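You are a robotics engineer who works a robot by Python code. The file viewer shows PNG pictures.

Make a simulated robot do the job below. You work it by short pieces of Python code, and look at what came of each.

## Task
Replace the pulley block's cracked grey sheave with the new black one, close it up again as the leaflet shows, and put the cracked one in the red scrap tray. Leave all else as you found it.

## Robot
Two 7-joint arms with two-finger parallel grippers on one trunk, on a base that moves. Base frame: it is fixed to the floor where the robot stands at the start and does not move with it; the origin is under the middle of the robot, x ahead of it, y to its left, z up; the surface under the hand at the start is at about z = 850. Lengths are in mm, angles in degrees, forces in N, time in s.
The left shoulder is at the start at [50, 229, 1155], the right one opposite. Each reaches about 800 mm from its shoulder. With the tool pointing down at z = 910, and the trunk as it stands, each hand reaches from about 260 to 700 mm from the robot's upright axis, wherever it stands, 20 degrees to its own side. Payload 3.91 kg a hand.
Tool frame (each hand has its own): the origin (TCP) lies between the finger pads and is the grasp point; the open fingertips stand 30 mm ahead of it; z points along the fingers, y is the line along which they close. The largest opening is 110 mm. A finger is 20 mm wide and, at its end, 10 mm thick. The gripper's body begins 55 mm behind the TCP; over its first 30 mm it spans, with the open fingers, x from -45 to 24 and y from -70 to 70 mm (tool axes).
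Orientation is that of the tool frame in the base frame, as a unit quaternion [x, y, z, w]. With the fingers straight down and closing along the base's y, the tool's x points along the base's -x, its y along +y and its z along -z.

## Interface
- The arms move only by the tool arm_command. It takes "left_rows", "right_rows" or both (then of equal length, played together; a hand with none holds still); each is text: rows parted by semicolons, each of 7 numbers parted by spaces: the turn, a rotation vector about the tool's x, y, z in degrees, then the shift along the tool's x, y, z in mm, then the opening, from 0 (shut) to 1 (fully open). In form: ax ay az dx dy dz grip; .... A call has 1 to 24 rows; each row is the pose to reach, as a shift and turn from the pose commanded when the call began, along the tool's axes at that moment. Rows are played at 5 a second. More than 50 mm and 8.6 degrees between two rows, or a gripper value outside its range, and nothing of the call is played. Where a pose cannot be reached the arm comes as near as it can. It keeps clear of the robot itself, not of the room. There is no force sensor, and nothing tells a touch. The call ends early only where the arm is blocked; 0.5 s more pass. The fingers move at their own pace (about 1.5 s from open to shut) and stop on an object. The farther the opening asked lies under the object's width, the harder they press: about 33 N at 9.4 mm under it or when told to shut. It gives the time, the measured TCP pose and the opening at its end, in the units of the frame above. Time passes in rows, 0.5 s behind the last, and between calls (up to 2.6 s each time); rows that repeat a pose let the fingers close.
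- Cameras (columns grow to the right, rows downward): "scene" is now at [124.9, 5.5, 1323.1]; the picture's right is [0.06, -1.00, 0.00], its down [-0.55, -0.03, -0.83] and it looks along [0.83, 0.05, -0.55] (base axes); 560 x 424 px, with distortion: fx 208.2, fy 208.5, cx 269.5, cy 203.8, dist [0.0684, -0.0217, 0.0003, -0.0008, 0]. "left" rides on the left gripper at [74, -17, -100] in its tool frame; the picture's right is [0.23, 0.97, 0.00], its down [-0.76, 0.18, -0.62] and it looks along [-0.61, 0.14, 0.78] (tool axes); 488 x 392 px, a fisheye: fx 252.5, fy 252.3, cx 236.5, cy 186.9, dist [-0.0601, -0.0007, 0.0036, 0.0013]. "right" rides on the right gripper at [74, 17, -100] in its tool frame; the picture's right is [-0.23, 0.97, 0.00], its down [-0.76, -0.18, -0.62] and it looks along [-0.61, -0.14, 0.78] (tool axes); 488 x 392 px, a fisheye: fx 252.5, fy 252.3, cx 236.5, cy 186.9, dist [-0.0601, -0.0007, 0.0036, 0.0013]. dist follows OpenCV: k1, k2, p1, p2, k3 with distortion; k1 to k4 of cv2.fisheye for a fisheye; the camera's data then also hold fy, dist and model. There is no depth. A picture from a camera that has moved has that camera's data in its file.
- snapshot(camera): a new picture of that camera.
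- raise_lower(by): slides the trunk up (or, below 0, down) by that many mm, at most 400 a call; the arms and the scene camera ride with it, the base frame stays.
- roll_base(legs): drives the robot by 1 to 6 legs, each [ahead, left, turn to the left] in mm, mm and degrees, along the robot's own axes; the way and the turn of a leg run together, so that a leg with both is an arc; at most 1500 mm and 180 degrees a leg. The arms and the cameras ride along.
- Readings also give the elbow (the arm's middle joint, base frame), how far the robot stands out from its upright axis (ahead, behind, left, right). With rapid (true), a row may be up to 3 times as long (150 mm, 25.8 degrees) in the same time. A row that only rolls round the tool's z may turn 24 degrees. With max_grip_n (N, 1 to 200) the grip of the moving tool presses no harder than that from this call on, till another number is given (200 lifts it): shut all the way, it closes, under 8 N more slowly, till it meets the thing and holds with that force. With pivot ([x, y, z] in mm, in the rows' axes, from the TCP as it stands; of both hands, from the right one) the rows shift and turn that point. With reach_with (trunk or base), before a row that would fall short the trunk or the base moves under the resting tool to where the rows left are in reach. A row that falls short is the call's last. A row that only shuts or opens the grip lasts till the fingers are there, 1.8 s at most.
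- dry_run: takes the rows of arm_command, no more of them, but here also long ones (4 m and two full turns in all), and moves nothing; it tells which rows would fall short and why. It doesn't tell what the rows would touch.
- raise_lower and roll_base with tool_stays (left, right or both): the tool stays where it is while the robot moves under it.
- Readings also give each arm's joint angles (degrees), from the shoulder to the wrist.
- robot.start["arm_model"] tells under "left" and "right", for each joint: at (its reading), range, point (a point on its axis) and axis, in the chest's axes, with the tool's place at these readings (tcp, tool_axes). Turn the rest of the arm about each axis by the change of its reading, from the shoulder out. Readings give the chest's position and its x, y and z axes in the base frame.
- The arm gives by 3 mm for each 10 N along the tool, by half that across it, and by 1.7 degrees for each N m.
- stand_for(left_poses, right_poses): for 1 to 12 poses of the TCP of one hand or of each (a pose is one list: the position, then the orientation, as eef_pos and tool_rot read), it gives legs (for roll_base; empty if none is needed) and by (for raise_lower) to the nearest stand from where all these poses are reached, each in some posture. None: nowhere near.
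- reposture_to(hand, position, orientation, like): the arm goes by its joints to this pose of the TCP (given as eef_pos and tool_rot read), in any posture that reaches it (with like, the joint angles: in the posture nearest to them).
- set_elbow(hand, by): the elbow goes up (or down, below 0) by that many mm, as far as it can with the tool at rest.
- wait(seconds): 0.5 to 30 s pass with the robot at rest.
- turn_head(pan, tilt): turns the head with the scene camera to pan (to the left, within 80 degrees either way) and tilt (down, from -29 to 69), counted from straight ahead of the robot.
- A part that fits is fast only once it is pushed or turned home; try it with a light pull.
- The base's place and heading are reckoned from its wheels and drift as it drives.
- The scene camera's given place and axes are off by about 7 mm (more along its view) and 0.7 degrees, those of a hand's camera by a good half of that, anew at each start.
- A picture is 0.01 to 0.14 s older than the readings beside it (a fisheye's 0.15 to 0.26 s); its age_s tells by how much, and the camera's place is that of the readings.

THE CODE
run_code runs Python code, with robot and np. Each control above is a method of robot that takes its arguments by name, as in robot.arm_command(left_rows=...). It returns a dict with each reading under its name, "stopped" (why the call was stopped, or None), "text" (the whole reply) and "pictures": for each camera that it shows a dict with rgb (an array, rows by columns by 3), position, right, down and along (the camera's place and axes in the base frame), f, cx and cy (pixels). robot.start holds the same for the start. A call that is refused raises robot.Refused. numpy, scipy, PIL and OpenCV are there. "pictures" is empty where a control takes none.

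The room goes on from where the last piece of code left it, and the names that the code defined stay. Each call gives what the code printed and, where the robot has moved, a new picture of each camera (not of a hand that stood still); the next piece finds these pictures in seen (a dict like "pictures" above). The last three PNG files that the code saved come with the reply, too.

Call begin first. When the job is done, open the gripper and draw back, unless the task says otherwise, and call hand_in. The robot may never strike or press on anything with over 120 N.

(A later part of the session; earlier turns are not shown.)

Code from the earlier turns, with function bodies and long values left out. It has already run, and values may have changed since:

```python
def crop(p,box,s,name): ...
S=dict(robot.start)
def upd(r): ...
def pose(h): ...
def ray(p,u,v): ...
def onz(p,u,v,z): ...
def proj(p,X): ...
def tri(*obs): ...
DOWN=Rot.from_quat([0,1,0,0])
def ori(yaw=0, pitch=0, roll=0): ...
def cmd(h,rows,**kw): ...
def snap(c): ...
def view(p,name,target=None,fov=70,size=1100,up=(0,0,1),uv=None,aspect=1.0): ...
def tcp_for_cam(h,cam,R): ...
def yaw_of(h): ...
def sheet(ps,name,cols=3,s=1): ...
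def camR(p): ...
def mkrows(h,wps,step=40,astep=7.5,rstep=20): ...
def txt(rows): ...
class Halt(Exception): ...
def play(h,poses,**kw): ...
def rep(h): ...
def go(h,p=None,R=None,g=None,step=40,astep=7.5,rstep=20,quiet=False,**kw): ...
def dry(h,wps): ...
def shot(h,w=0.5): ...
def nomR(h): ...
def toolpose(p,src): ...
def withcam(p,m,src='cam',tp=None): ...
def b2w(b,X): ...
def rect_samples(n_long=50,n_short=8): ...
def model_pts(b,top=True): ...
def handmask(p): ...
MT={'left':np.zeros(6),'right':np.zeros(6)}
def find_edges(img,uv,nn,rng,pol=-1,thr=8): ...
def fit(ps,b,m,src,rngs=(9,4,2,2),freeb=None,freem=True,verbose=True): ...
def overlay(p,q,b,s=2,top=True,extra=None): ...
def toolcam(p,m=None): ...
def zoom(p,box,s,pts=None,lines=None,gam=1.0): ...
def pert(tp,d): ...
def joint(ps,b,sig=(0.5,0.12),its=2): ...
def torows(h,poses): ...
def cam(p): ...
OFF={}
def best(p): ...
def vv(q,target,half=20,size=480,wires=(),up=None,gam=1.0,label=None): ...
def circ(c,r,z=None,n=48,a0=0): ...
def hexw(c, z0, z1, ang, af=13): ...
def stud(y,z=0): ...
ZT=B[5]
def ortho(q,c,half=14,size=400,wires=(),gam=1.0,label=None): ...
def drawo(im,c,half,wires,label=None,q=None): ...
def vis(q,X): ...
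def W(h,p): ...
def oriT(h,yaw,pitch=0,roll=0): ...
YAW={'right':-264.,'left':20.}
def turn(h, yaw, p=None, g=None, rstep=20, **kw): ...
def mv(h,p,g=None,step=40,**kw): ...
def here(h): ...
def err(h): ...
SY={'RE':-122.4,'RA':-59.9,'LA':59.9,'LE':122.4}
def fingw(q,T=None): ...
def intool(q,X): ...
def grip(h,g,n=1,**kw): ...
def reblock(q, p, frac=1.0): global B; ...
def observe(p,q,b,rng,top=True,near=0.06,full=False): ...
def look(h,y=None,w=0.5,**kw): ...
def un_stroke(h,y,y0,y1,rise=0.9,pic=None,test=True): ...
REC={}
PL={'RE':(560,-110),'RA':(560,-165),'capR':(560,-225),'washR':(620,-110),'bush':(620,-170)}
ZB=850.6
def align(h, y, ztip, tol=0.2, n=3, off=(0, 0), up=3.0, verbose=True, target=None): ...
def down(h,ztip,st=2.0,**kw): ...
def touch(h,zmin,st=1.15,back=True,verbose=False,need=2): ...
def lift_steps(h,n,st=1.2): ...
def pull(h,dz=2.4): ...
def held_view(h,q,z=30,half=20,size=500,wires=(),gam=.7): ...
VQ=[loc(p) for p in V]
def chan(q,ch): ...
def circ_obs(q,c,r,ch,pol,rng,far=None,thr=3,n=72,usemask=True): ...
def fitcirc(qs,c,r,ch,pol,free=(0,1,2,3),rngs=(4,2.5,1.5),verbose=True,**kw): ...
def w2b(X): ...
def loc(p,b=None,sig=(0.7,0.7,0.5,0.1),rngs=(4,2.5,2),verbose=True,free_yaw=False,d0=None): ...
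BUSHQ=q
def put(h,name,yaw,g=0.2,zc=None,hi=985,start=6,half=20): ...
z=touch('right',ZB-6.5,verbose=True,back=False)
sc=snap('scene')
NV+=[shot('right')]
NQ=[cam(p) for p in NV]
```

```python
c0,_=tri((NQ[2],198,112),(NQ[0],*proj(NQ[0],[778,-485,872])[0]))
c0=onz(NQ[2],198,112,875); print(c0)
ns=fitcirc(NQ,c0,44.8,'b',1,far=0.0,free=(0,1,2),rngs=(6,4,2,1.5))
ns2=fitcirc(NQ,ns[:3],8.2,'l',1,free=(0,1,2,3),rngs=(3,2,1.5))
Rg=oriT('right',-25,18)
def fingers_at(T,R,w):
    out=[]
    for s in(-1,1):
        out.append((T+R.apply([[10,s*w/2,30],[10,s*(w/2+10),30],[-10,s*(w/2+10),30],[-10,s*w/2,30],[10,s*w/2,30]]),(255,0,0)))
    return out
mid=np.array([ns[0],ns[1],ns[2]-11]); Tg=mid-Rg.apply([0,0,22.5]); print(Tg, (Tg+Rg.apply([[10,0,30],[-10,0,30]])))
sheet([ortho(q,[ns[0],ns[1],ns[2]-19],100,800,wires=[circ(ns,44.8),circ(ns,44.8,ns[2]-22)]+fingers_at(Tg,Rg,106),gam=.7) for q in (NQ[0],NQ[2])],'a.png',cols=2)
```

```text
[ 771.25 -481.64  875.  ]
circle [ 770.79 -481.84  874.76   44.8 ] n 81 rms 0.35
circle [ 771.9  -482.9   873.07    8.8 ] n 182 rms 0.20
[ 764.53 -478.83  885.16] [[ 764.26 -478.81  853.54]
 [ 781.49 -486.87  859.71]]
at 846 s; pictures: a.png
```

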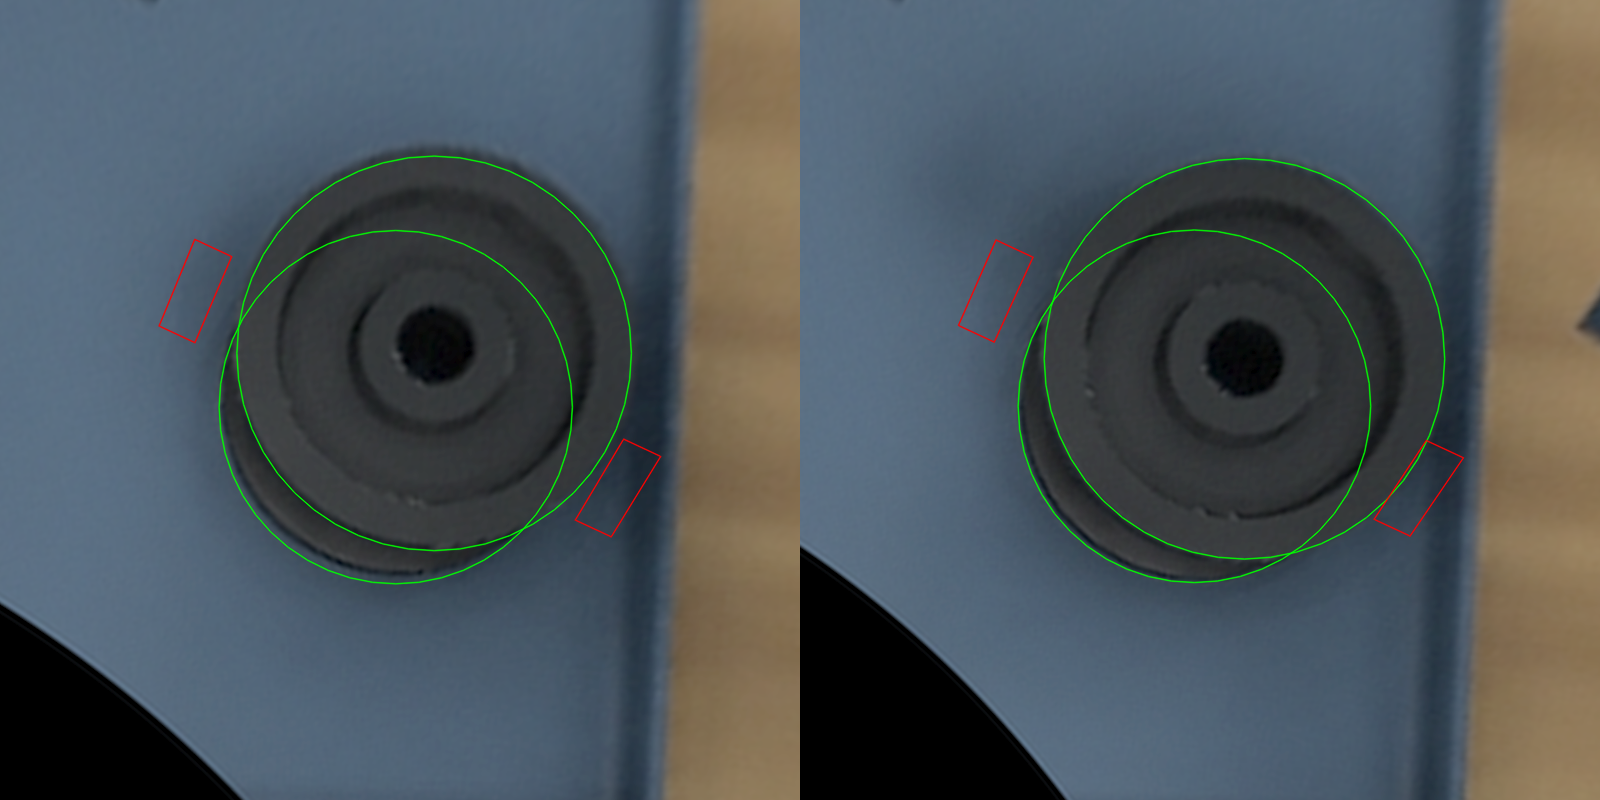

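```python
Rg=oriT('right',-45,15); Rt=ori(-45,15)
mid=np.array([771.0,-482.0,869.0]); Tg=mid-Rt.apply([0,0,19.5]); print(Tg,Tg+Rt.apply([[10,0,30],[-10,0,30]]))
dry('right',[(W('right',Tg+[0,0,70]),Rg),(W('right',Tg),None)])
go('right',W('right',Tg+[0,0,70]),Rg,g=0.96); go('right',W('right',Tg+[0,0,26]),step=8)
p=shot('right'); q=cam(p); x=fitcirc([q],ns[:3],44.8,'b',1,far=0.0,free=(0,1,2))
T,R=best(p); print(R.inv().apply(x[:3]-T))
sheet([ortho(q,[ns[0],ns[1],857],100,800,wires=[circ(x,44.8)]+fingers_at(Tg,Rt,106),gam=.7)],'a.png',cols=1)
```

```text
[ 767.43 -478.43  887.84] [[ 766.09 -477.09  856.27]
 [ 779.75 -490.75  861.45]]
every row is in reach
right t 847.0 cmd [ 767.2 -479.6  958.7] [-45.1 -15.   -0.2] err [ 1.1  1.4 -0.1] [ 0.4  0.1 -0.2] w 106.3 J7 -127.9
right t 848.7 cmd [ 767.2 -479.6  914.7] [-45.1 -15.   -0.2] err [ 0.4  0.7 -0.1] [ 0.2  0.2 -0.1] w 106.3 J7 -128.5
circle [ 770.49 -480.49  875.59   44.8 ] n 29 rms 0.12
[ 6.5   0.69 38.18]
at 849 s; pictures: scene, right, a.png
```

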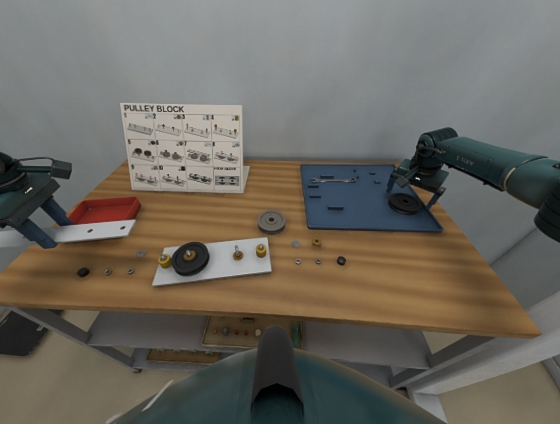

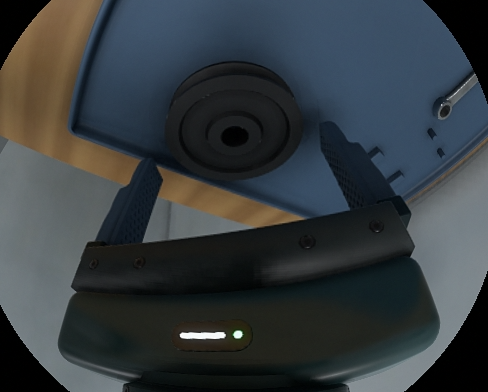

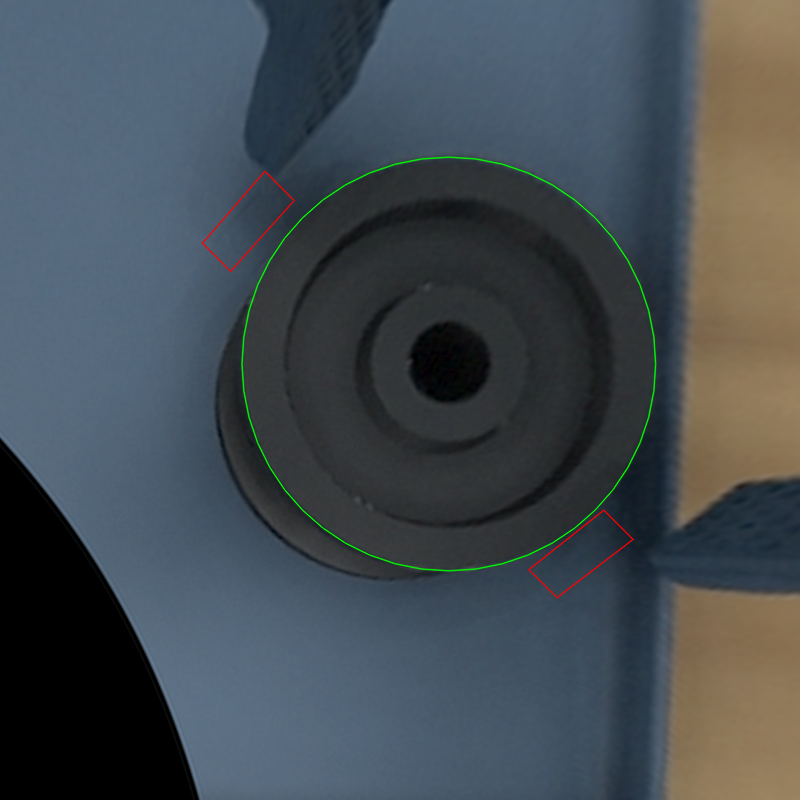

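```python
Tg2=Tg+[0.2,0.7,0.5]
go('right',W('right',Tg2),step=3); print(grip('right',0),grip('right',0)); rep('right')
p=shot('right'); ims=[held_view('right',cam(p),z=15,half=60,size=600)]
go('right',W('right',Tg2+[0,0,10]),step=2); go('right',W('right',Tg2+[0,0,60]),step=12)
p=shot('right'); ims+=[held_view('right',cam(p),z=15,half=60,size=600)]; print(S['right_grip_width'])
PL['new']=(590,-340)
if S['right_grip_width']>85:
    go('right',W('right',[*PL['new'],Tg2[2]+60]),step=20); go('right',W('right',[*PL['new'],Tg2[2]+5]),step=10)
    z=touch('right',Tg2[2]-30-8,verbose=True); print(z,Tg2[2]-30)
    p=shot('right'); ims+=[held_view('right',cam(p),z=15,half=60,size=600)]
sheet(ims,'a.png')
```

```text
right t 851.3 cmd [ 767.4 -478.9  889.2] [-45.1 -15.   -0.2] err [-0.2  1.5  0.9] [0.2 0.1 0. ] w 106.3 J7 -129.0
88.8 88.8
right t 852.7 cmd [ 767.4 -478.9  889.2] [-45.1 -15.   -0.2] err [0.3 1.  0.8] [0.2 0.1 0. ] w 88.8 J7 -129.2
right t 854.5 cmd [ 767.4 -478.9  899.2] [-45.1 -15.   -0.2] err [ 0.5  1.6 -0.4] [0.2 0.1 0. ] w 88.8 J7 -128.8
right t 856.0 cmd [ 767.4 -478.9  949.2] [-45.1 -15.   -0.2] err [-0.2  0.6 -0.5] [ 0.2  0.1 -0.1] w 88.8 J7 -127.7
88.8
right t 859.4 cmd [ 589.7 -341.2  949.2] [-45.1 -15.   -0.2] err [ 0.3 -0.1  0.2] [ 0.1  0.1 -0.1] w 88.8 J7 -80.3
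right t 861.0 cmd [ 589.7 -341.2  894.2] [-45.1 -15.   -0.2] err [-0.7 -0.2  0.4] [ 0.2  0.2 -0.1] w 88.8 J7 -78.2
862.2 [ 0.1  0.  -0.2]
861.0 [ 1.1  0.4 -1.8]
859.9 [-0.4 -0.3 -0.2]
858.7 [ 0.2  0.6 -0.5]
857.6 [-0.2 -0.2 -3.3]
856.4 [ 0.2  0.1 -0.3]
855.3 [-0.3  1.2 -1.2]
854.1 [-0.2 -0.9 -1.1]
853.0 [-0.4  0.  -1.9]
851.8 [-0.1  0.9  0.1]
850.7 [0.1 0.1 0. ]
None 858.3355536126369
at 867 s; pictures: scene, right, a.png
```

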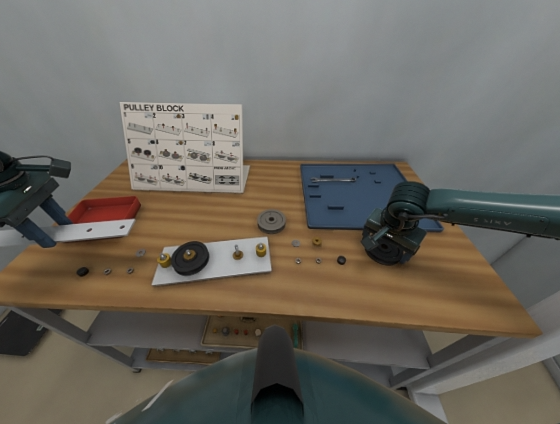

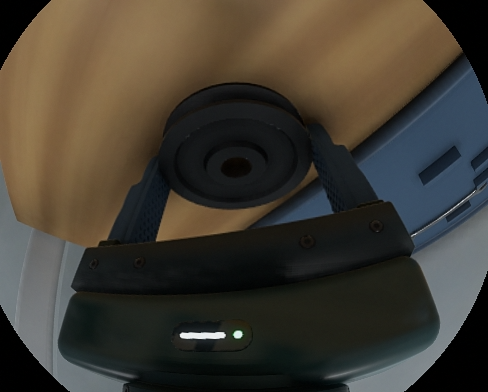

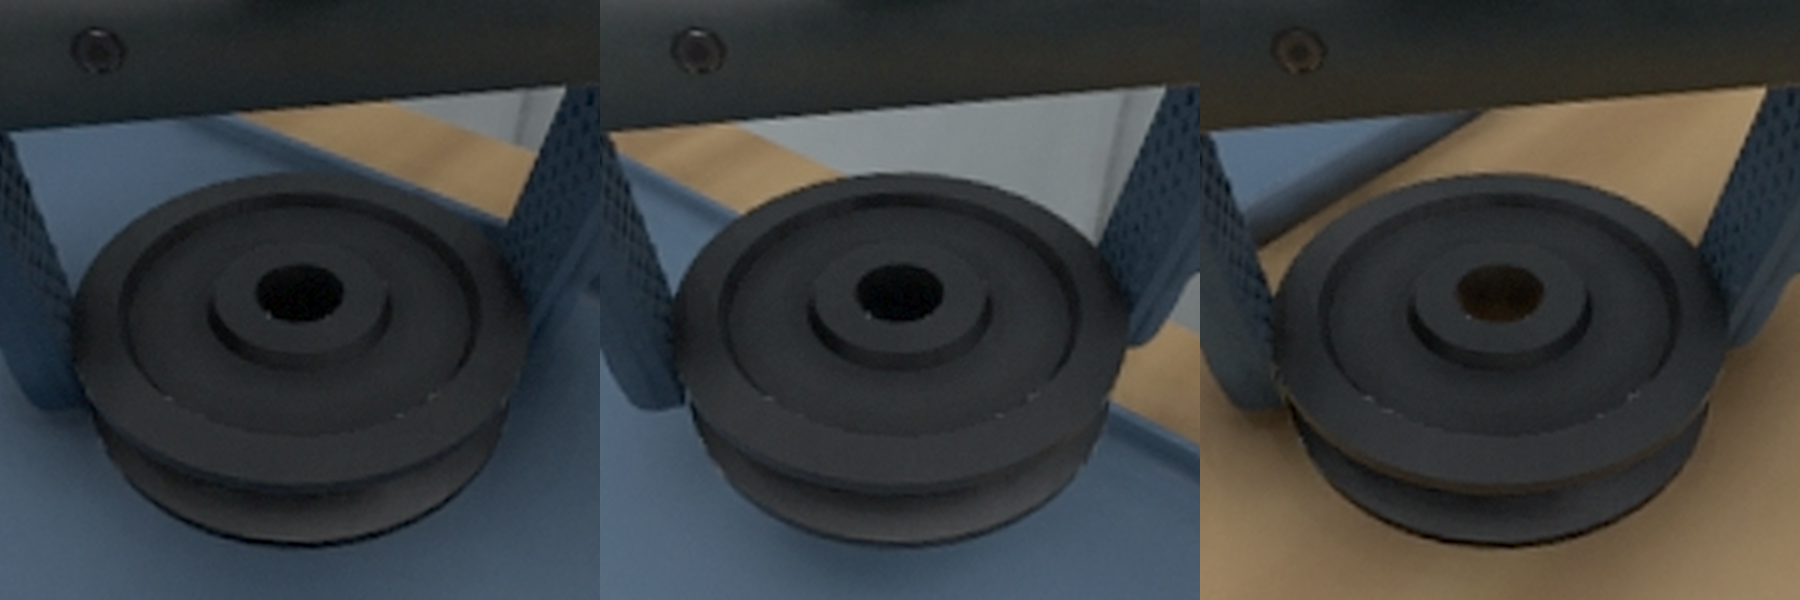

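```python
down('right',852.4); grip('right',1.0); down('right',895,5)
go('right',W('right',[593.5,-343.5,925]),oriT('right',-84.16)); YAW['right']=-84.16
def tool_circle(p,c,r,ch,pol,free=(0,1),**kw):
    q=cam(p); x=fitcirc([q],c,r,ch,pol,free=free,**kw); T,R=best(p); return x,R.inv().apply(x[:3]-T),q
p=shot('right'); x,t,q=tool_circle(p,[593.5,-343.5,872.5],44.8,'r',1,far=0.0,free=(0,1,2),rngs=(6,3,2)); print(t)
T,R=best(p); e=x[:2]-(T+R.apply([0,0,t[2]]))[:2]; print(e)
mv('right',here('right')+[e[0],e[1],-4],step=2)
down('right',ZB+4,4); z=touch('right',ZB-3,need=1,back=False,verbose=True); print(z)
down('right',(z if z else ZB-1)+1.0)
print(grip('right',0),grip('right',0))
p=shot('right'); ims=[held_view('right',cam(p),z=15,half=60,size=600)]
mv('right',here('right')+[0,0,10],step=2); mv('right',here('right')+[0,0,100],step=20)
p=shot('right'); ims+=[held_view('right',cam(p),z=15,half=60,size=600)]; print(S['right_grip_width'])
T,R=best(p); x,t,q=tool_circle(p,T+R.apply([0,0,9]),44.8,'r',1,far=0.0,free=(0,1,2),usemask=True); print(t)
x,t,q=tool_circle(p,x[:3],8.6,'l',1,free=(0,1,3)); print(t)
sheet(ims,'a.png',cols=2)
```

```text
right t 872.3 cmd [ 593.2 -344.7  925.9] [-84.3  -0.1  -0.1] err [0.4 1.7 0.9] [-0.   0.1  0.1] w 109.7 J7 -54.5
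circle [ 593.72 -342.87  869.9    44.8 ] n 49 rms 0.14
[ 0.43  0.39 56.  ]
[0.35 0.47]
853.4 [ 0.1  0.4 -2. ]
852.3 [ 1.5  0.8 -1. ]
851.2 [-0.1 -0.7 -1.7]
850.0 [ 1.1 -0.8 -1.4]
848.9 [-0.1 -0.4  0.4]
847.7 [-0.1  0.1 -0.2]
848.8500000000001
88.8 88.8
88.8
circle [ 593.04 -343.88  979.18   44.8 ] n 17 rms 0.04
[-0.45 -0.13 11.4 ]
circle [ 593.04 -343.86  979.18    8.99] n 52 rms 0.10
[-0.43 -0.14 11.4 ]
at 885 s; pictures: scene, right, a.png
```

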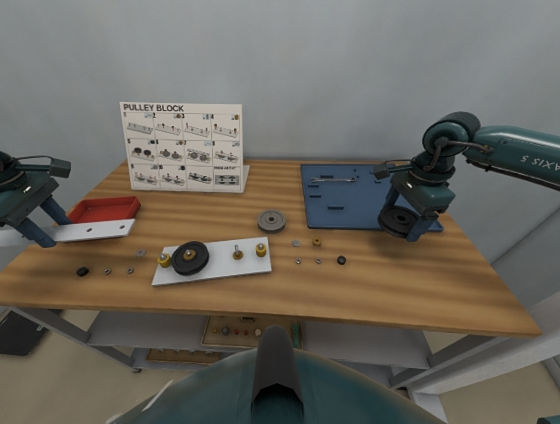

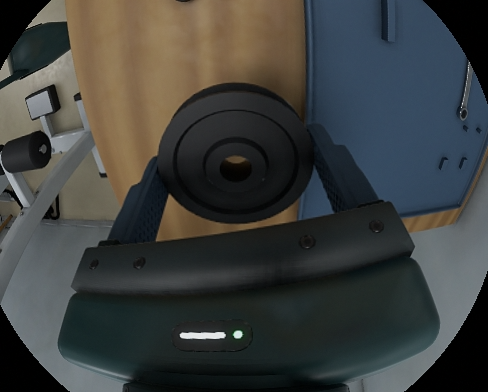

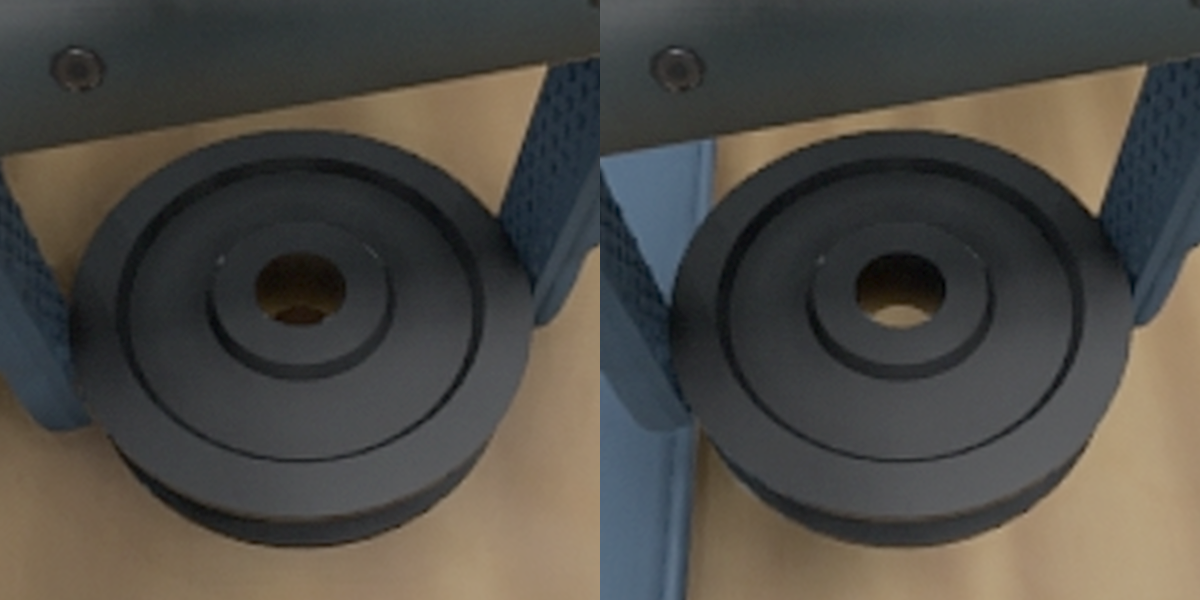

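```python
po=REC['sheave_on'][2]; T,R=best(po); xo,to,_=tool_circle(po,T+R.apply([0,0,10]),44.8,'r',1,far=0.0,free=(0,1,2)); print('old in hand',to)
xo,to,_=tool_circle(po,xo[:3],9,'l',1,free=(0,1,3)); print(to)
NEWOFF=t.copy()
mv('right',[571.9,51.6,990],step=30); down('right',925,10)
p,q=align('right','RA',925,off=NEWOFF[:2]); 
down('right',883,4)
p,q=align('right','RA',883,off=NEWOFF[:2],n=4)
c=stud(SY['RA'],0); T,R=q['T']
sheet([held_view('right',q,z=12,half=22,size=700,wires=[circ(c,3,ZT+11.7),circ(T+R.apply(NEWOFF),9)])],'a.png',cols=1)
```

```text
circle [572.45  51.4  887.71  44.8 ] n 16 rms 0.11
old in hand [-0.38  0.05  9.89]
circle [572.28  51.26 887.71   8.92] n 59 rms 0.13
[-0.5  -0.12  9.88]
  align e [1.15 0.65] tipz 30.57 rms 0.10 sd [0.22 0.15 0.26] yaw err 0.07
  align e [-0.55  0.37] tipz 30.44 rms 0.13 sd [0.22 0.15 0.26] yaw err 0.10
  align e [-0.01 -0.12] tipz 30.62 rms 0.10 sd [0.22 0.15 0.26] yaw err 0.05
  align e [0.29 0.07] tipz -11.94 rms 0.14 sd [0.15 0.09 0.19] yaw err 0.09
  align e [-0.26 -0.12] tipz -12.07 rms 0.13 sd [0.15 0.09 0.19] yaw err 0.08
  align e [0.71 0.18] tipz -12.36 rms 0.14 sd [0.15 0.09 0.2 ] yaw err 0.15
  align e [-0.45 -0.26] tipz -12.69 rms 0.15 sd [0.14 0.09 0.19] yaw err 0.12
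at 900 s; pictures: scene, right, a.png
```

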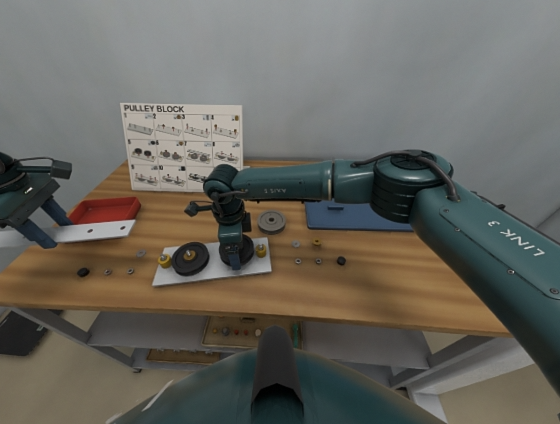

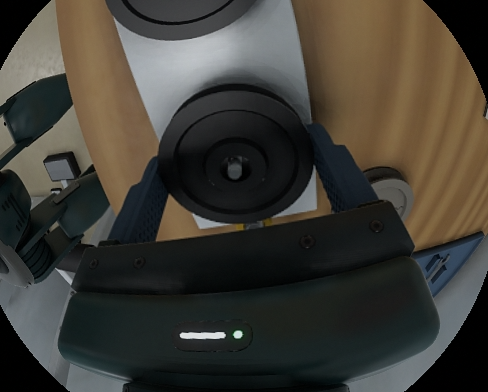

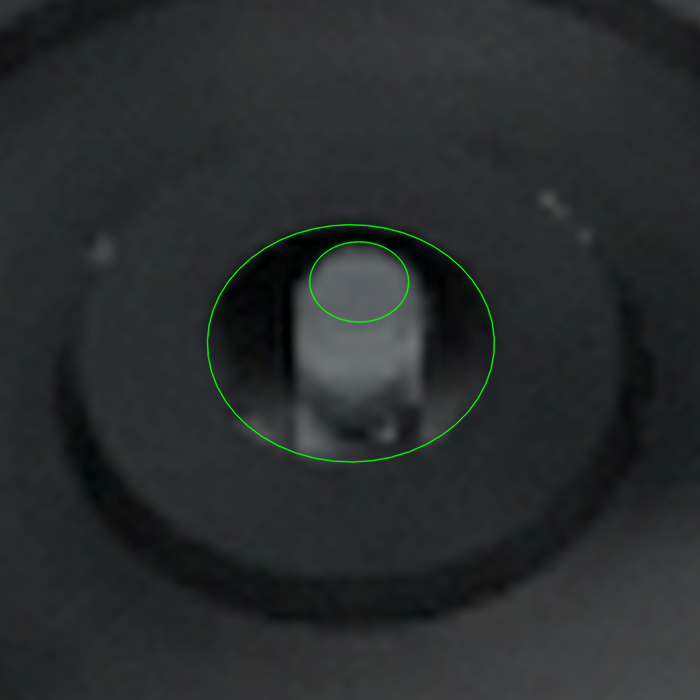

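```python
def align(h,y,ztip,tol=0.25,n=3,off=(0,0),up=3.0,verbose=True,target=None,offz=30,gain=0.75):
    c=stud(SY[y],0) if target is None else np.array(target,float)
    for k in range(n):
        p=shot(h); q=loc(p,verbose=False,sig=(1.2,1.2,1.0,0.1)); T,R=q['T']
        tip=T+R.apply([off[0],off[1],offz]); e=c[:2]-tip[:2]; q['ae']=e; q['tipz']=(T+R.apply([0,0,30]))[2]
        if verbose: print('  align e',e,'tipz %.2f (cmd %.2f)'%(q['tipz']-ZT,here(h)[2]-30-ZT),'rms %.2f'%q.get('rms',-1),'sd',q['sd'][:3],'yaw err %.2f'%q['er'][2])
        if np.abs(e).max()<tol or k==n-1: break
        x=here(h)[:2]+e*(gain if np.abs(e).max()<1 else 1)
        play(h,mkrows(h,[(W(h,[*x,ztip+30+up]),None),(W(h,[*x,ztip+30+1.2]),None),(W(h,[*x,ztip+30]),None)]))
    return p,q
def touch(h,zmin,st=1.15,back=True,verbose=False,need=2):
    prev=pose(h)[0]; z=here(h)[2]; n=0
    while z-st>=zmin+30-1e-6:
        z-=st; p=here(h); mv(h,[p[0],p[1],z]); cur=pose(h)[0]; d=cur-prev; prev=cur
        if verbose: print(round(z-30,1),d)
        n=n+1 if (abs(d[2])<0.35 and np.abs(d[:2]).max()<0.55) else 0
        if n>=need:
            zc=z+need*st
            if back: mv(h,[p[0],p[1],zc-0.5])
            return zc-30
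    return None
x=here('right'); mv('right',[x[0]-0.25,x[1]-0.15,x[2]-2],step=1.2)
z=touch('right',863.5,verbose=True,back=False); print(z)
p,q=look('right','RA',sig=(1,1,2,0.1)); T,R=q['T']; print('sheave top',T+R.apply(NEWOFF),stud(SY['RA'],887.7))
sheet([held_view('right',q,z=12,half=60,size=700)],'a.png',cols=1)
```

```text
879.8 [-0.5 -0.1  0.1]
878.7 [ 0.   0.6 -2.5]
877.6 [ 0.3  0.2 -0.5]
876.4 [-1.2 -1.1 -0.5]
875.3 [ 0.1  0.1 -1.1]
874.1 [ 1.2  0.2 -0.3]
873.0 [-1.   0.7 -1.5]
871.8 [ 0.4 -1.5 -0.9]
870.7 [ 0.  -0.9 -2.2]
869.5 [-0.1  1.5 -0.8]
868.4 [ 0.4 -1.1 -2.4]
867.2 [-1.1  1.1 -1.5]
866.1 [0.9 0.7 1. ]
864.9 [ 0.2  0.1 -0.1]
863.8 [-0.5 -0.3  0. ]
866.0500000000003
loc n 51 rms 0.11 true-cmd [-1.85 -0.47  5.24] [0.08 0.08 0.12] sd [0.15 0.08 0.19]
   stud in tool [-0.63 -0.08  1.85]
sheave top [571.03  51.71 887.59] [571.12  51.5  887.7 ]
at 909 s; pictures: scene, right, a.png
```

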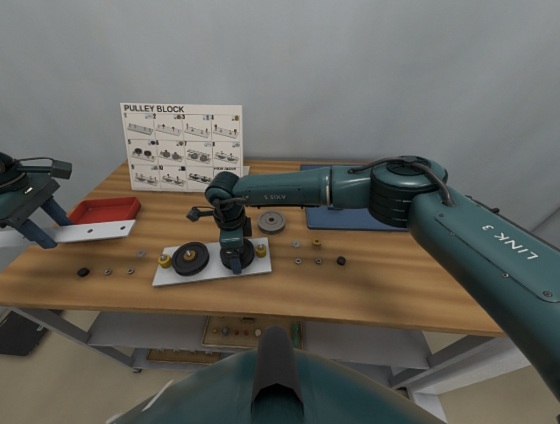

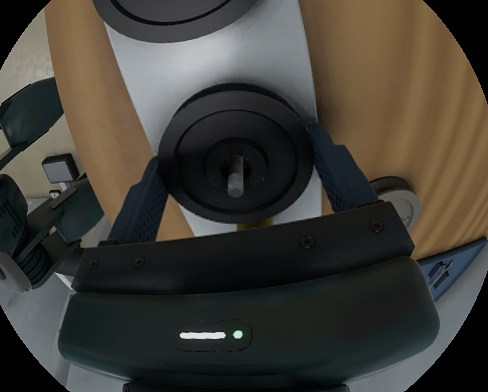

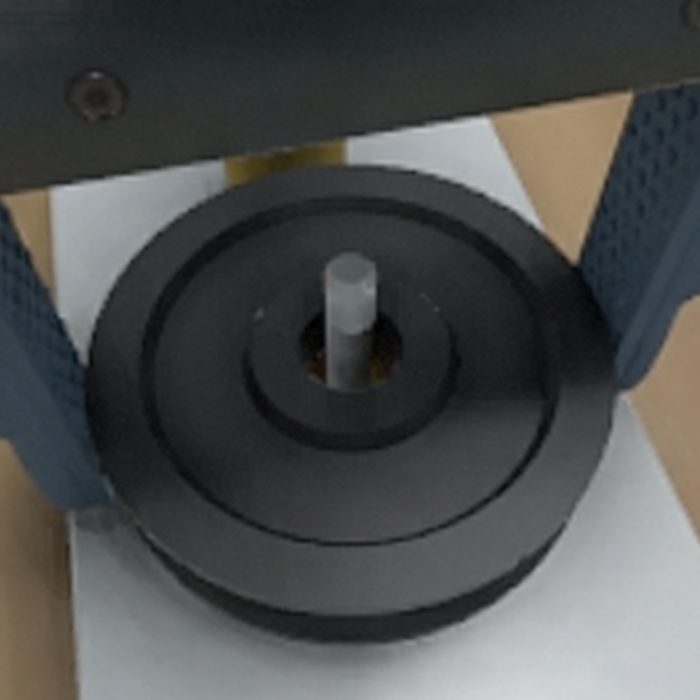

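```python
down('right',866.8); grip('right',1.0); down('right',895,4); down('right',950)
CIRC=[((0,59.8,887.5),44.9,'b',1),((0,-60,887.7),44.8,'b',1)]
OFF['right'][:3]+=[-1.0,-0.3,1.2]
def hover_fit(h,c,r,ch,pol,ztip,n=3,tol=0.25,gain=0.75,verbose=True,**kw):
    c=np.array(c,float)
    for k in range(n):
        p=shot(h); q=cam(p); x=fitcirc([q],c,r,ch,pol,free=(0,1),verbose=False,rngs=(5,3,1.5),**kw); T,R=best(p); c=x[:3]
        e=x[:2]-(T+R.apply([0,0,T[2]-x[2]]))[:2]
        if verbose: print('  hover e',e,'at',x[:2],'tool z',round(T[2]-30,2))
        if np.abs(e).max()<tol or k==n-1: break
        xx=here(h)[:2]+e*(gain if np.abs(e).max()<1 else 1)
        play(h,mkrows(h,[(W(h,[*xx,ztip+33]),None),(W(h,[*xx,ztip+31.2]),None),(W(h,[*xx,ztip+30]),None)]))
    return p,q,x
turn('right',-114.16,p=[*PL['bush'],985],g=0.35); down('right',870,10)
p,q,x=hover_fit('right',[*PL['bush'],863],13.52,'rb',-1,870,far=0.15,thr=1.5)
ims=[vv(q,x[:3],25,500,wires=[circ(x,13.52)],gam=.7)]
down('right',854,3); z=touch('right',846,verbose=True,back=False); print(z)
p=shot('right'); q=cam(p); ims+=[vv(q,x[:3],25,500,wires=[circ(x,13.52)],gam=.7)]
T,R=best(p); x2=fitcirc([q],x[:3],13.52,'rb',-1,free=(0,1,2),far=0.15,thr=1.5); print(R.inv().apply(x2[:3]-T))
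sheet(ims,'a.png',cols=2)
```

```text
hover e [-0.65  1.3 ] at [ 619.54 -169.04] tool z 870.75
  hover e [0.05 0.23] at [ 619.41 -168.5 ] tool z 871.1
852.8 [0.3 0.1 0. ]
851.7 [ 2.  -1.7 -1. ]
850.6 [-1.8  0.7 -0.7]
849.4 [ 1.2 -0.2 -2. ]
848.3 [-1.8 -0.9 -2.3]
847.1 [ 0.  -0.1  0. ]
None
circle [ 620.76 -167.89  866.74   13.52] n 38 rms 0.17
[ 3.08  1.41 12.36]
at 929 s; pictures: scene, right, a.png
```

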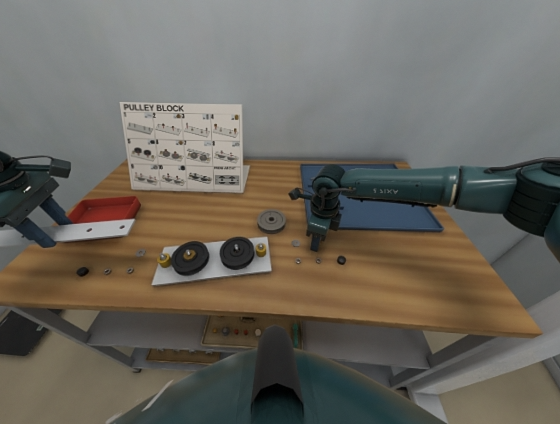

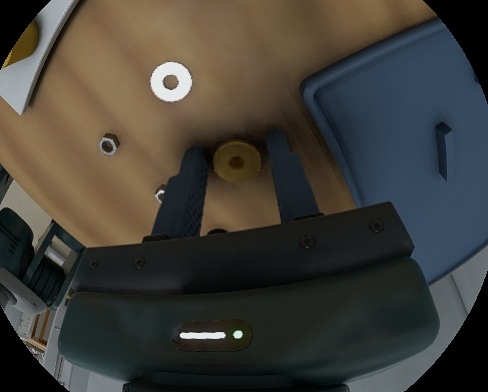

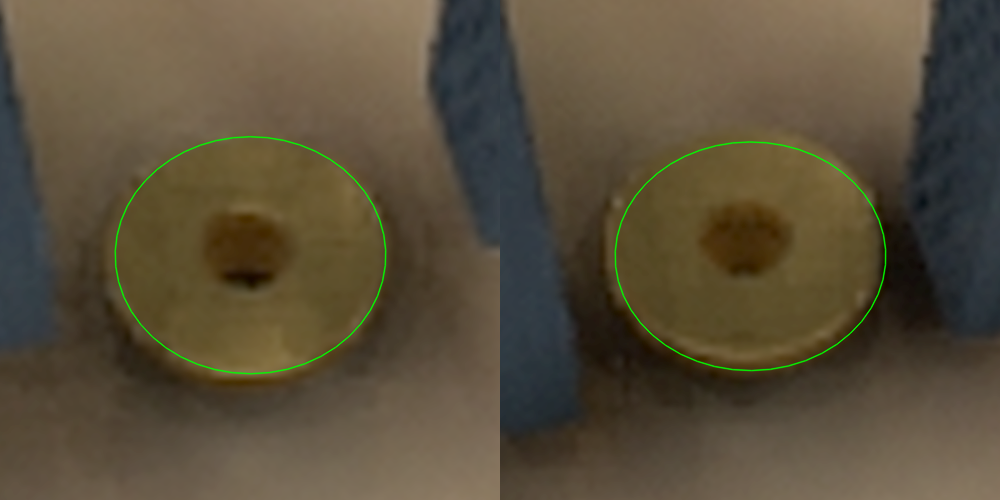

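```python
def tcam(p):
    q=withcam(p,MT[p['h']],tp=(np.zeros(3),DOWN)); return q
def tfit(p,tz,r,ch,pol,xy=(0,0),free=(0,1),usemask=True,**kw):
    # circle at tool z = tz ; returns tool x,y,z,r and a picture
    q=tcam(p); x=fitcirc([q],[-xy[0],xy[1],-tz],r,ch,pol,free=free,verbose=False,usemask=usemask,**kw)
    im=vv(q,[0,0,-tz],max(1.6*r,14),500,wires=[circ(x,x[3]),(np.array([[-1,0,-tz],[1,0,-tz]]),(255,0,0)),(np.array([[0,-1,-tz],[0,1,-tz]]),(255,0,0))],gam=.7)
    return np.array([-x[0],x[1],-x[2],x[3]]),im
t1,im1=tfit(p,17,4.5,'l',1,free=(0,1,3),rngs=(3,2,1.5)); print(t1)
down('right',848.5+9.9,2)
p=shot('right'); t2,im2=tfit(p,26.7,4.5,'l',1,free=(0,1,3),rngs=(3,2,1.5)); print(t2)
sheet([im1,im2],'a.png',cols=2)
```

```text
[-0.1   0.35 17.    4.45]
[-0.3   0.54 26.7   4.44]
at 931 s; pictures: scene, right, a.png
```

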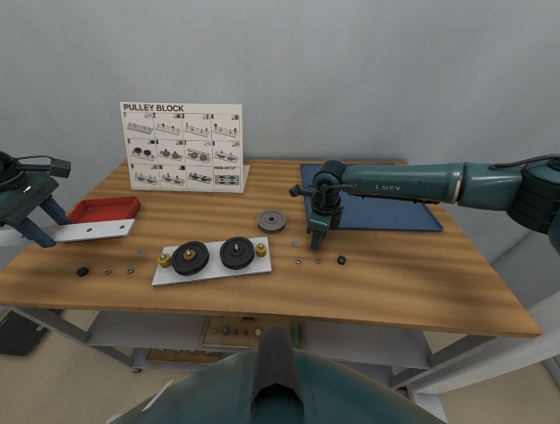

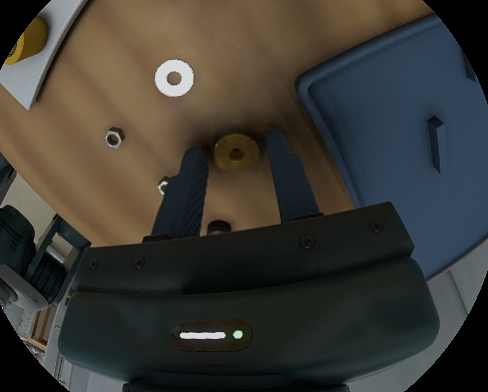

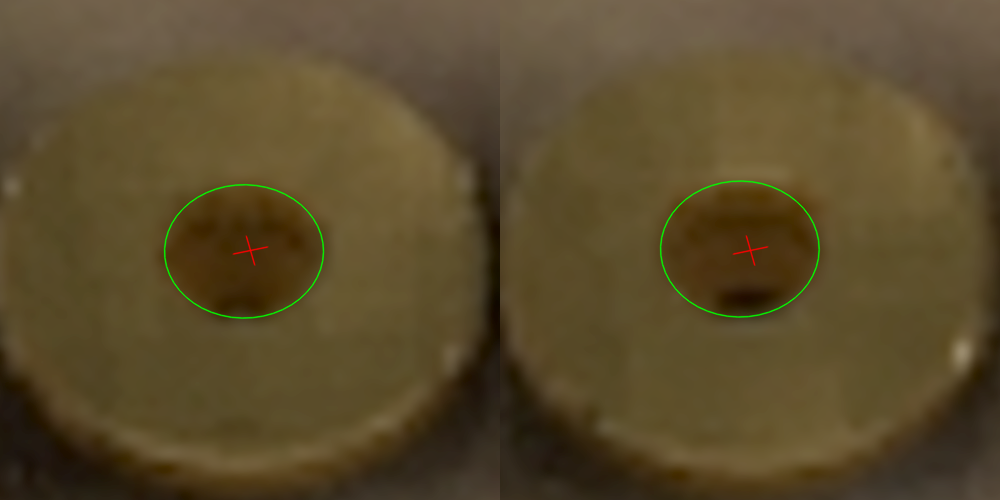

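```python
print(grip('right',0,max_grip_n=20),grip('right',0))
mv('right',here('right')+[0,0,8],step=2); down('right',950,20)
p=shot('right'); t3,im3=tfit(p,26.7,4.5,'l',1,free=(0,1,3),rngs=(3,2,1.5)); print(t3)
t4,im4=tfit(BUSHQ,26.7,4.5,'l',1,free=(0,1,3),rngs=(3,2,1.5)); print('first time',t4)
t5,im5=tfit(REC['bush_on'][2],26.7,14,'rb',-1,free=(0,1,3),rngs=(3,2,1.5),usemask=True); print('seated',t5)
mv('right',stud(SY['RA'],980)); down('right',924,8)
p,q=align('right','RA',924,off=t3[:2],n=4)
c=stud(SY['RA'],0); im6=held_view('right',q,z=33,half=25,wires=[circ(c,3,ZT+11.7)])
sheet([im3,im4,im5,im6],'a.png',cols=4)
```

```text
25.1 25.1
[-0.68 -0.05 26.7   4.15]
first time [ 0.72  0.25 26.7   4.37]
seated [ 1.34  0.14 26.7  14.12]
  align e [1.49 2.08] tipz 28.86 (cmd 26.86) rms 0.18 sd [0.15 0.16 0.15] yaw err -0.17
  align e [-0.33  0.08] tipz 28.34 (cmd 26.86) rms 0.22 sd [0.15 0.16 0.16] yaw err -0.21
  align e [-0.26 -0.54] tipz 28.92 (cmd 26.86) rms 0.21 sd [0.15 0.16 0.16] yaw err -0.23
  align e [ 0.23 -0.5 ] tipz 28.84 (cmd 26.86) rms 0.19 sd [0.15 0.17 0.16] yaw err -0.18
at 943 s; pictures: scene, right, a.png
```

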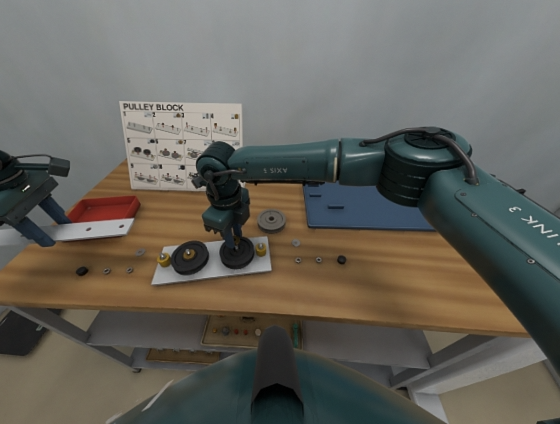

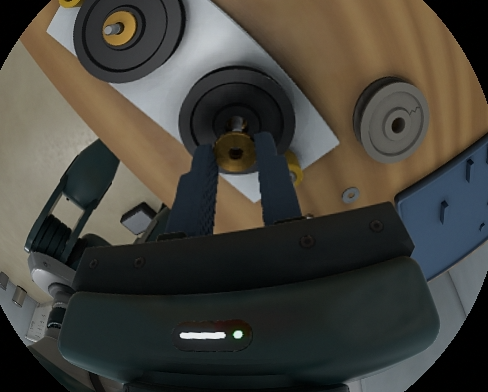

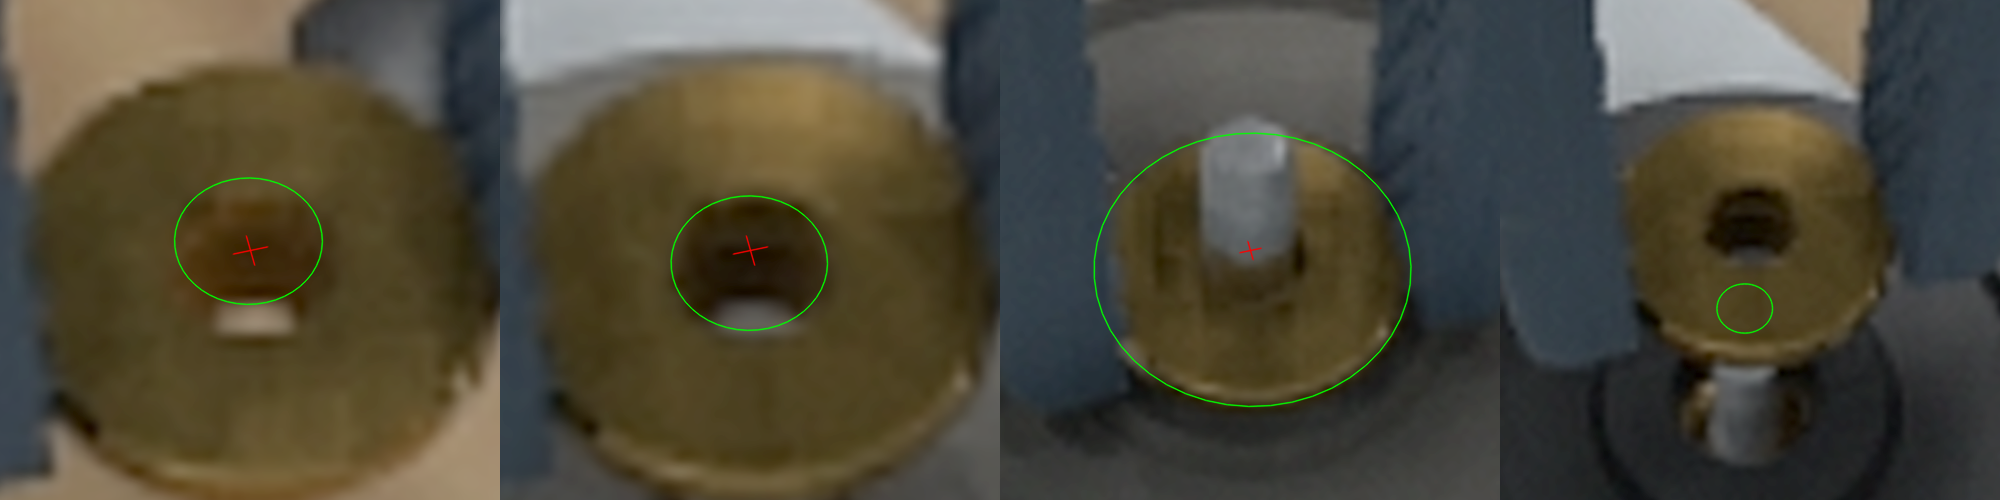

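```python
OFF['right'][2]+=1.7
down('right',921,2)
p,q=align('right','RA',921,off=(0.6,0.1),n=5,tol=0.3)
z=touch('right',885,verbose=True,back=False); print(z)
p,q=look('right','RA',sig=(1,1,2,0.1)); T,R=q['T']; print('tip z',T[2]-30)
x=fitcirc([q],stud(SY['RA'],891.7),13.52,'rb',-1,free=(0,1),far=0.1); print(w2b(x))
sheet([held_view('right',q,half=25),held_view('right',REC['bush_on'][3],half=25)],'a.png',cols=2)
```

```text
align e [-0.08 -1.1 ] tipz 23.60 (cmd 23.86) rms 0.17 sd [0.14 0.16 0.15] yaw err -0.18
  align e [-0.6  -0.41] tipz 24.06 (cmd 23.86) rms 0.19 sd [0.15 0.16 0.15] yaw err -0.20
  align e [-0.11  0.01] tipz 24.83 (cmd 23.86) rms 0.21 sd [0.15 0.16 0.15] yaw err -0.19
919.8 [ 0.1  0.6 -1. ]
918.7 [ 1.   0.4 -1.6]
917.6 [ 0.6  0.3 -1.3]
916.4 [ 0.3 -0.8 -2.2]
915.3 [-2.   0.1 -0.9]
914.1 [ 0.8 -0.2 -0.3]
913.0 [ 0.3  0.  -2. ]
911.8 [-0.1  0.  -0.1]
910.7 [ 0.4  0.5 -0.9]
909.5 [-0.1  0.   0. ]
908.4 [-0.6  0.7 -2.3]
907.2 [ 0.7 -0.5 -1.8]
906.1 [-0.9 -0.1 -1. ]
904.9 [ 1.2 -0.8 -1.4]
903.8 [ 0.1  0.  -0.3]
902.6 [-1.5  1.  -2.5]
901.5 [-0.2 -0.2 -0.3]
900.3 [ 1.1  0.3 -0.6]
899.2 [-1.4 -0.7 -1.1]
898.0 [ 1.2 -0.2 -1.5]
896.9 [-0.2 -0.5 -2.4]
895.7 [ 0.6  0.6 -0.9]
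894.6 [-1.2  0.9  1.1]
!! off [-1.3  1.4  5.8] 0.20805944353436504
893.4 [0. 0. 0.]
892.3 [ 1.1 -0.6 -1.8]
891.1 [-1.1  0.1 -2.9]
890.0 [-0.1  0.1 -1.1]
888.8 [-1.3 -0.4 -0.4]
887.7 [ 1.7 -0.6 -1.4]
886.5 [0. 0. 0.]
885.4 [-0.4  1.8 -1. ]
None
loc n 105 rms 0.25 true-cmd [-0.55 -0.58  3.12] [-0.01  0.14 -0.17] sd [0.1  0.12 0.14]
   stud in tool [ 0.27 -0.02 21.33]
tip z 888.4705595823812
circle [570.76  51.74 891.7   13.52] n 6 rms 0.16
[ -0.33 -59.62  -5.44]
at 963 s; pictures: scene, right, a.png
```

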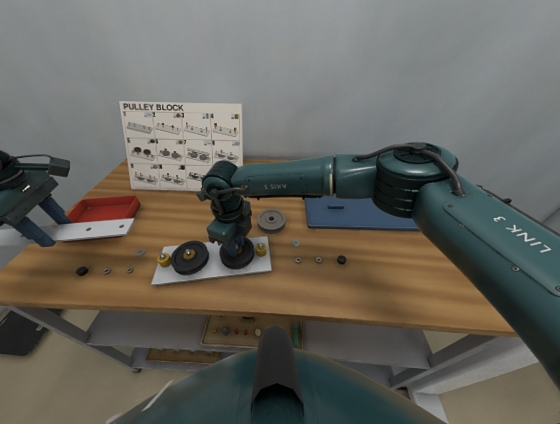

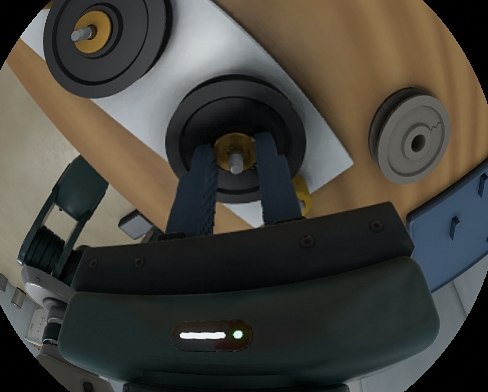

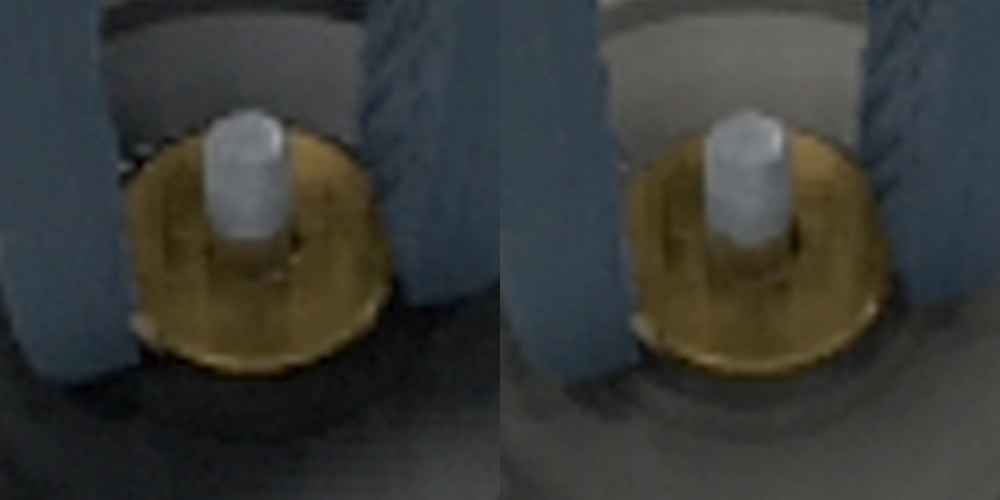

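```python
down('right',887.3); grip('right',0.35); down('right',920,4); down('right',960)
grip('right',1.0,max_grip_n=200)
V=[]
turn('right',-174.16,p=[540,55,965]); V.append(shot('right'))
turn('right',-264.16,p=[580,-10,1000]); go('right',W('right',[575,40,965]),ori(96,50)); V.append(shot('right'))
VQ2=[loc(p,sig=(1,1,1,0.1)) for p in V]
fl2=fitcirc(VQ2,stud(SY['RA'],ZT-5.4),13.6,'rb',-1,far=0.1); print(w2b(fl2))
sheet([vv(VQ[3],stud(SY['RA'],ZT-5),60,800,gam=.8),vv(VQ2[1],stud(SY['RA'],ZT-5),60,800,gam=.8)],'a.png',cols=2)
```

```text
!! off [-1.4  0.4  6.1] 0.20805944353436504
!! off [-1.3  0.7  6. ] 0.20805944353436504
right t 979.2 cmd [575.7  39.1 963. ] [ 96. -50.   0.] err [-0.3  0.2  4.6] [0.4 0.  0.3] w 109.7 J7 138.6
loc n 196 rms 0.14 true-cmd [-1.02 -0.6   1.94] [ 0.04  0.16 -0.31] sd [0.15 0.12 0.13]
loc n 114 rms 0.14 true-cmd [-0.08 -0.8   2.26] [ 0.16  0.14 -0.03] sd [0.19 0.33 0.13]
circle [570.98  51.43 891.71  13.67] n 86 rms 0.14
[ -0.14 -59.95  -5.43]
at 980 s; pictures: scene, right, a.png
```

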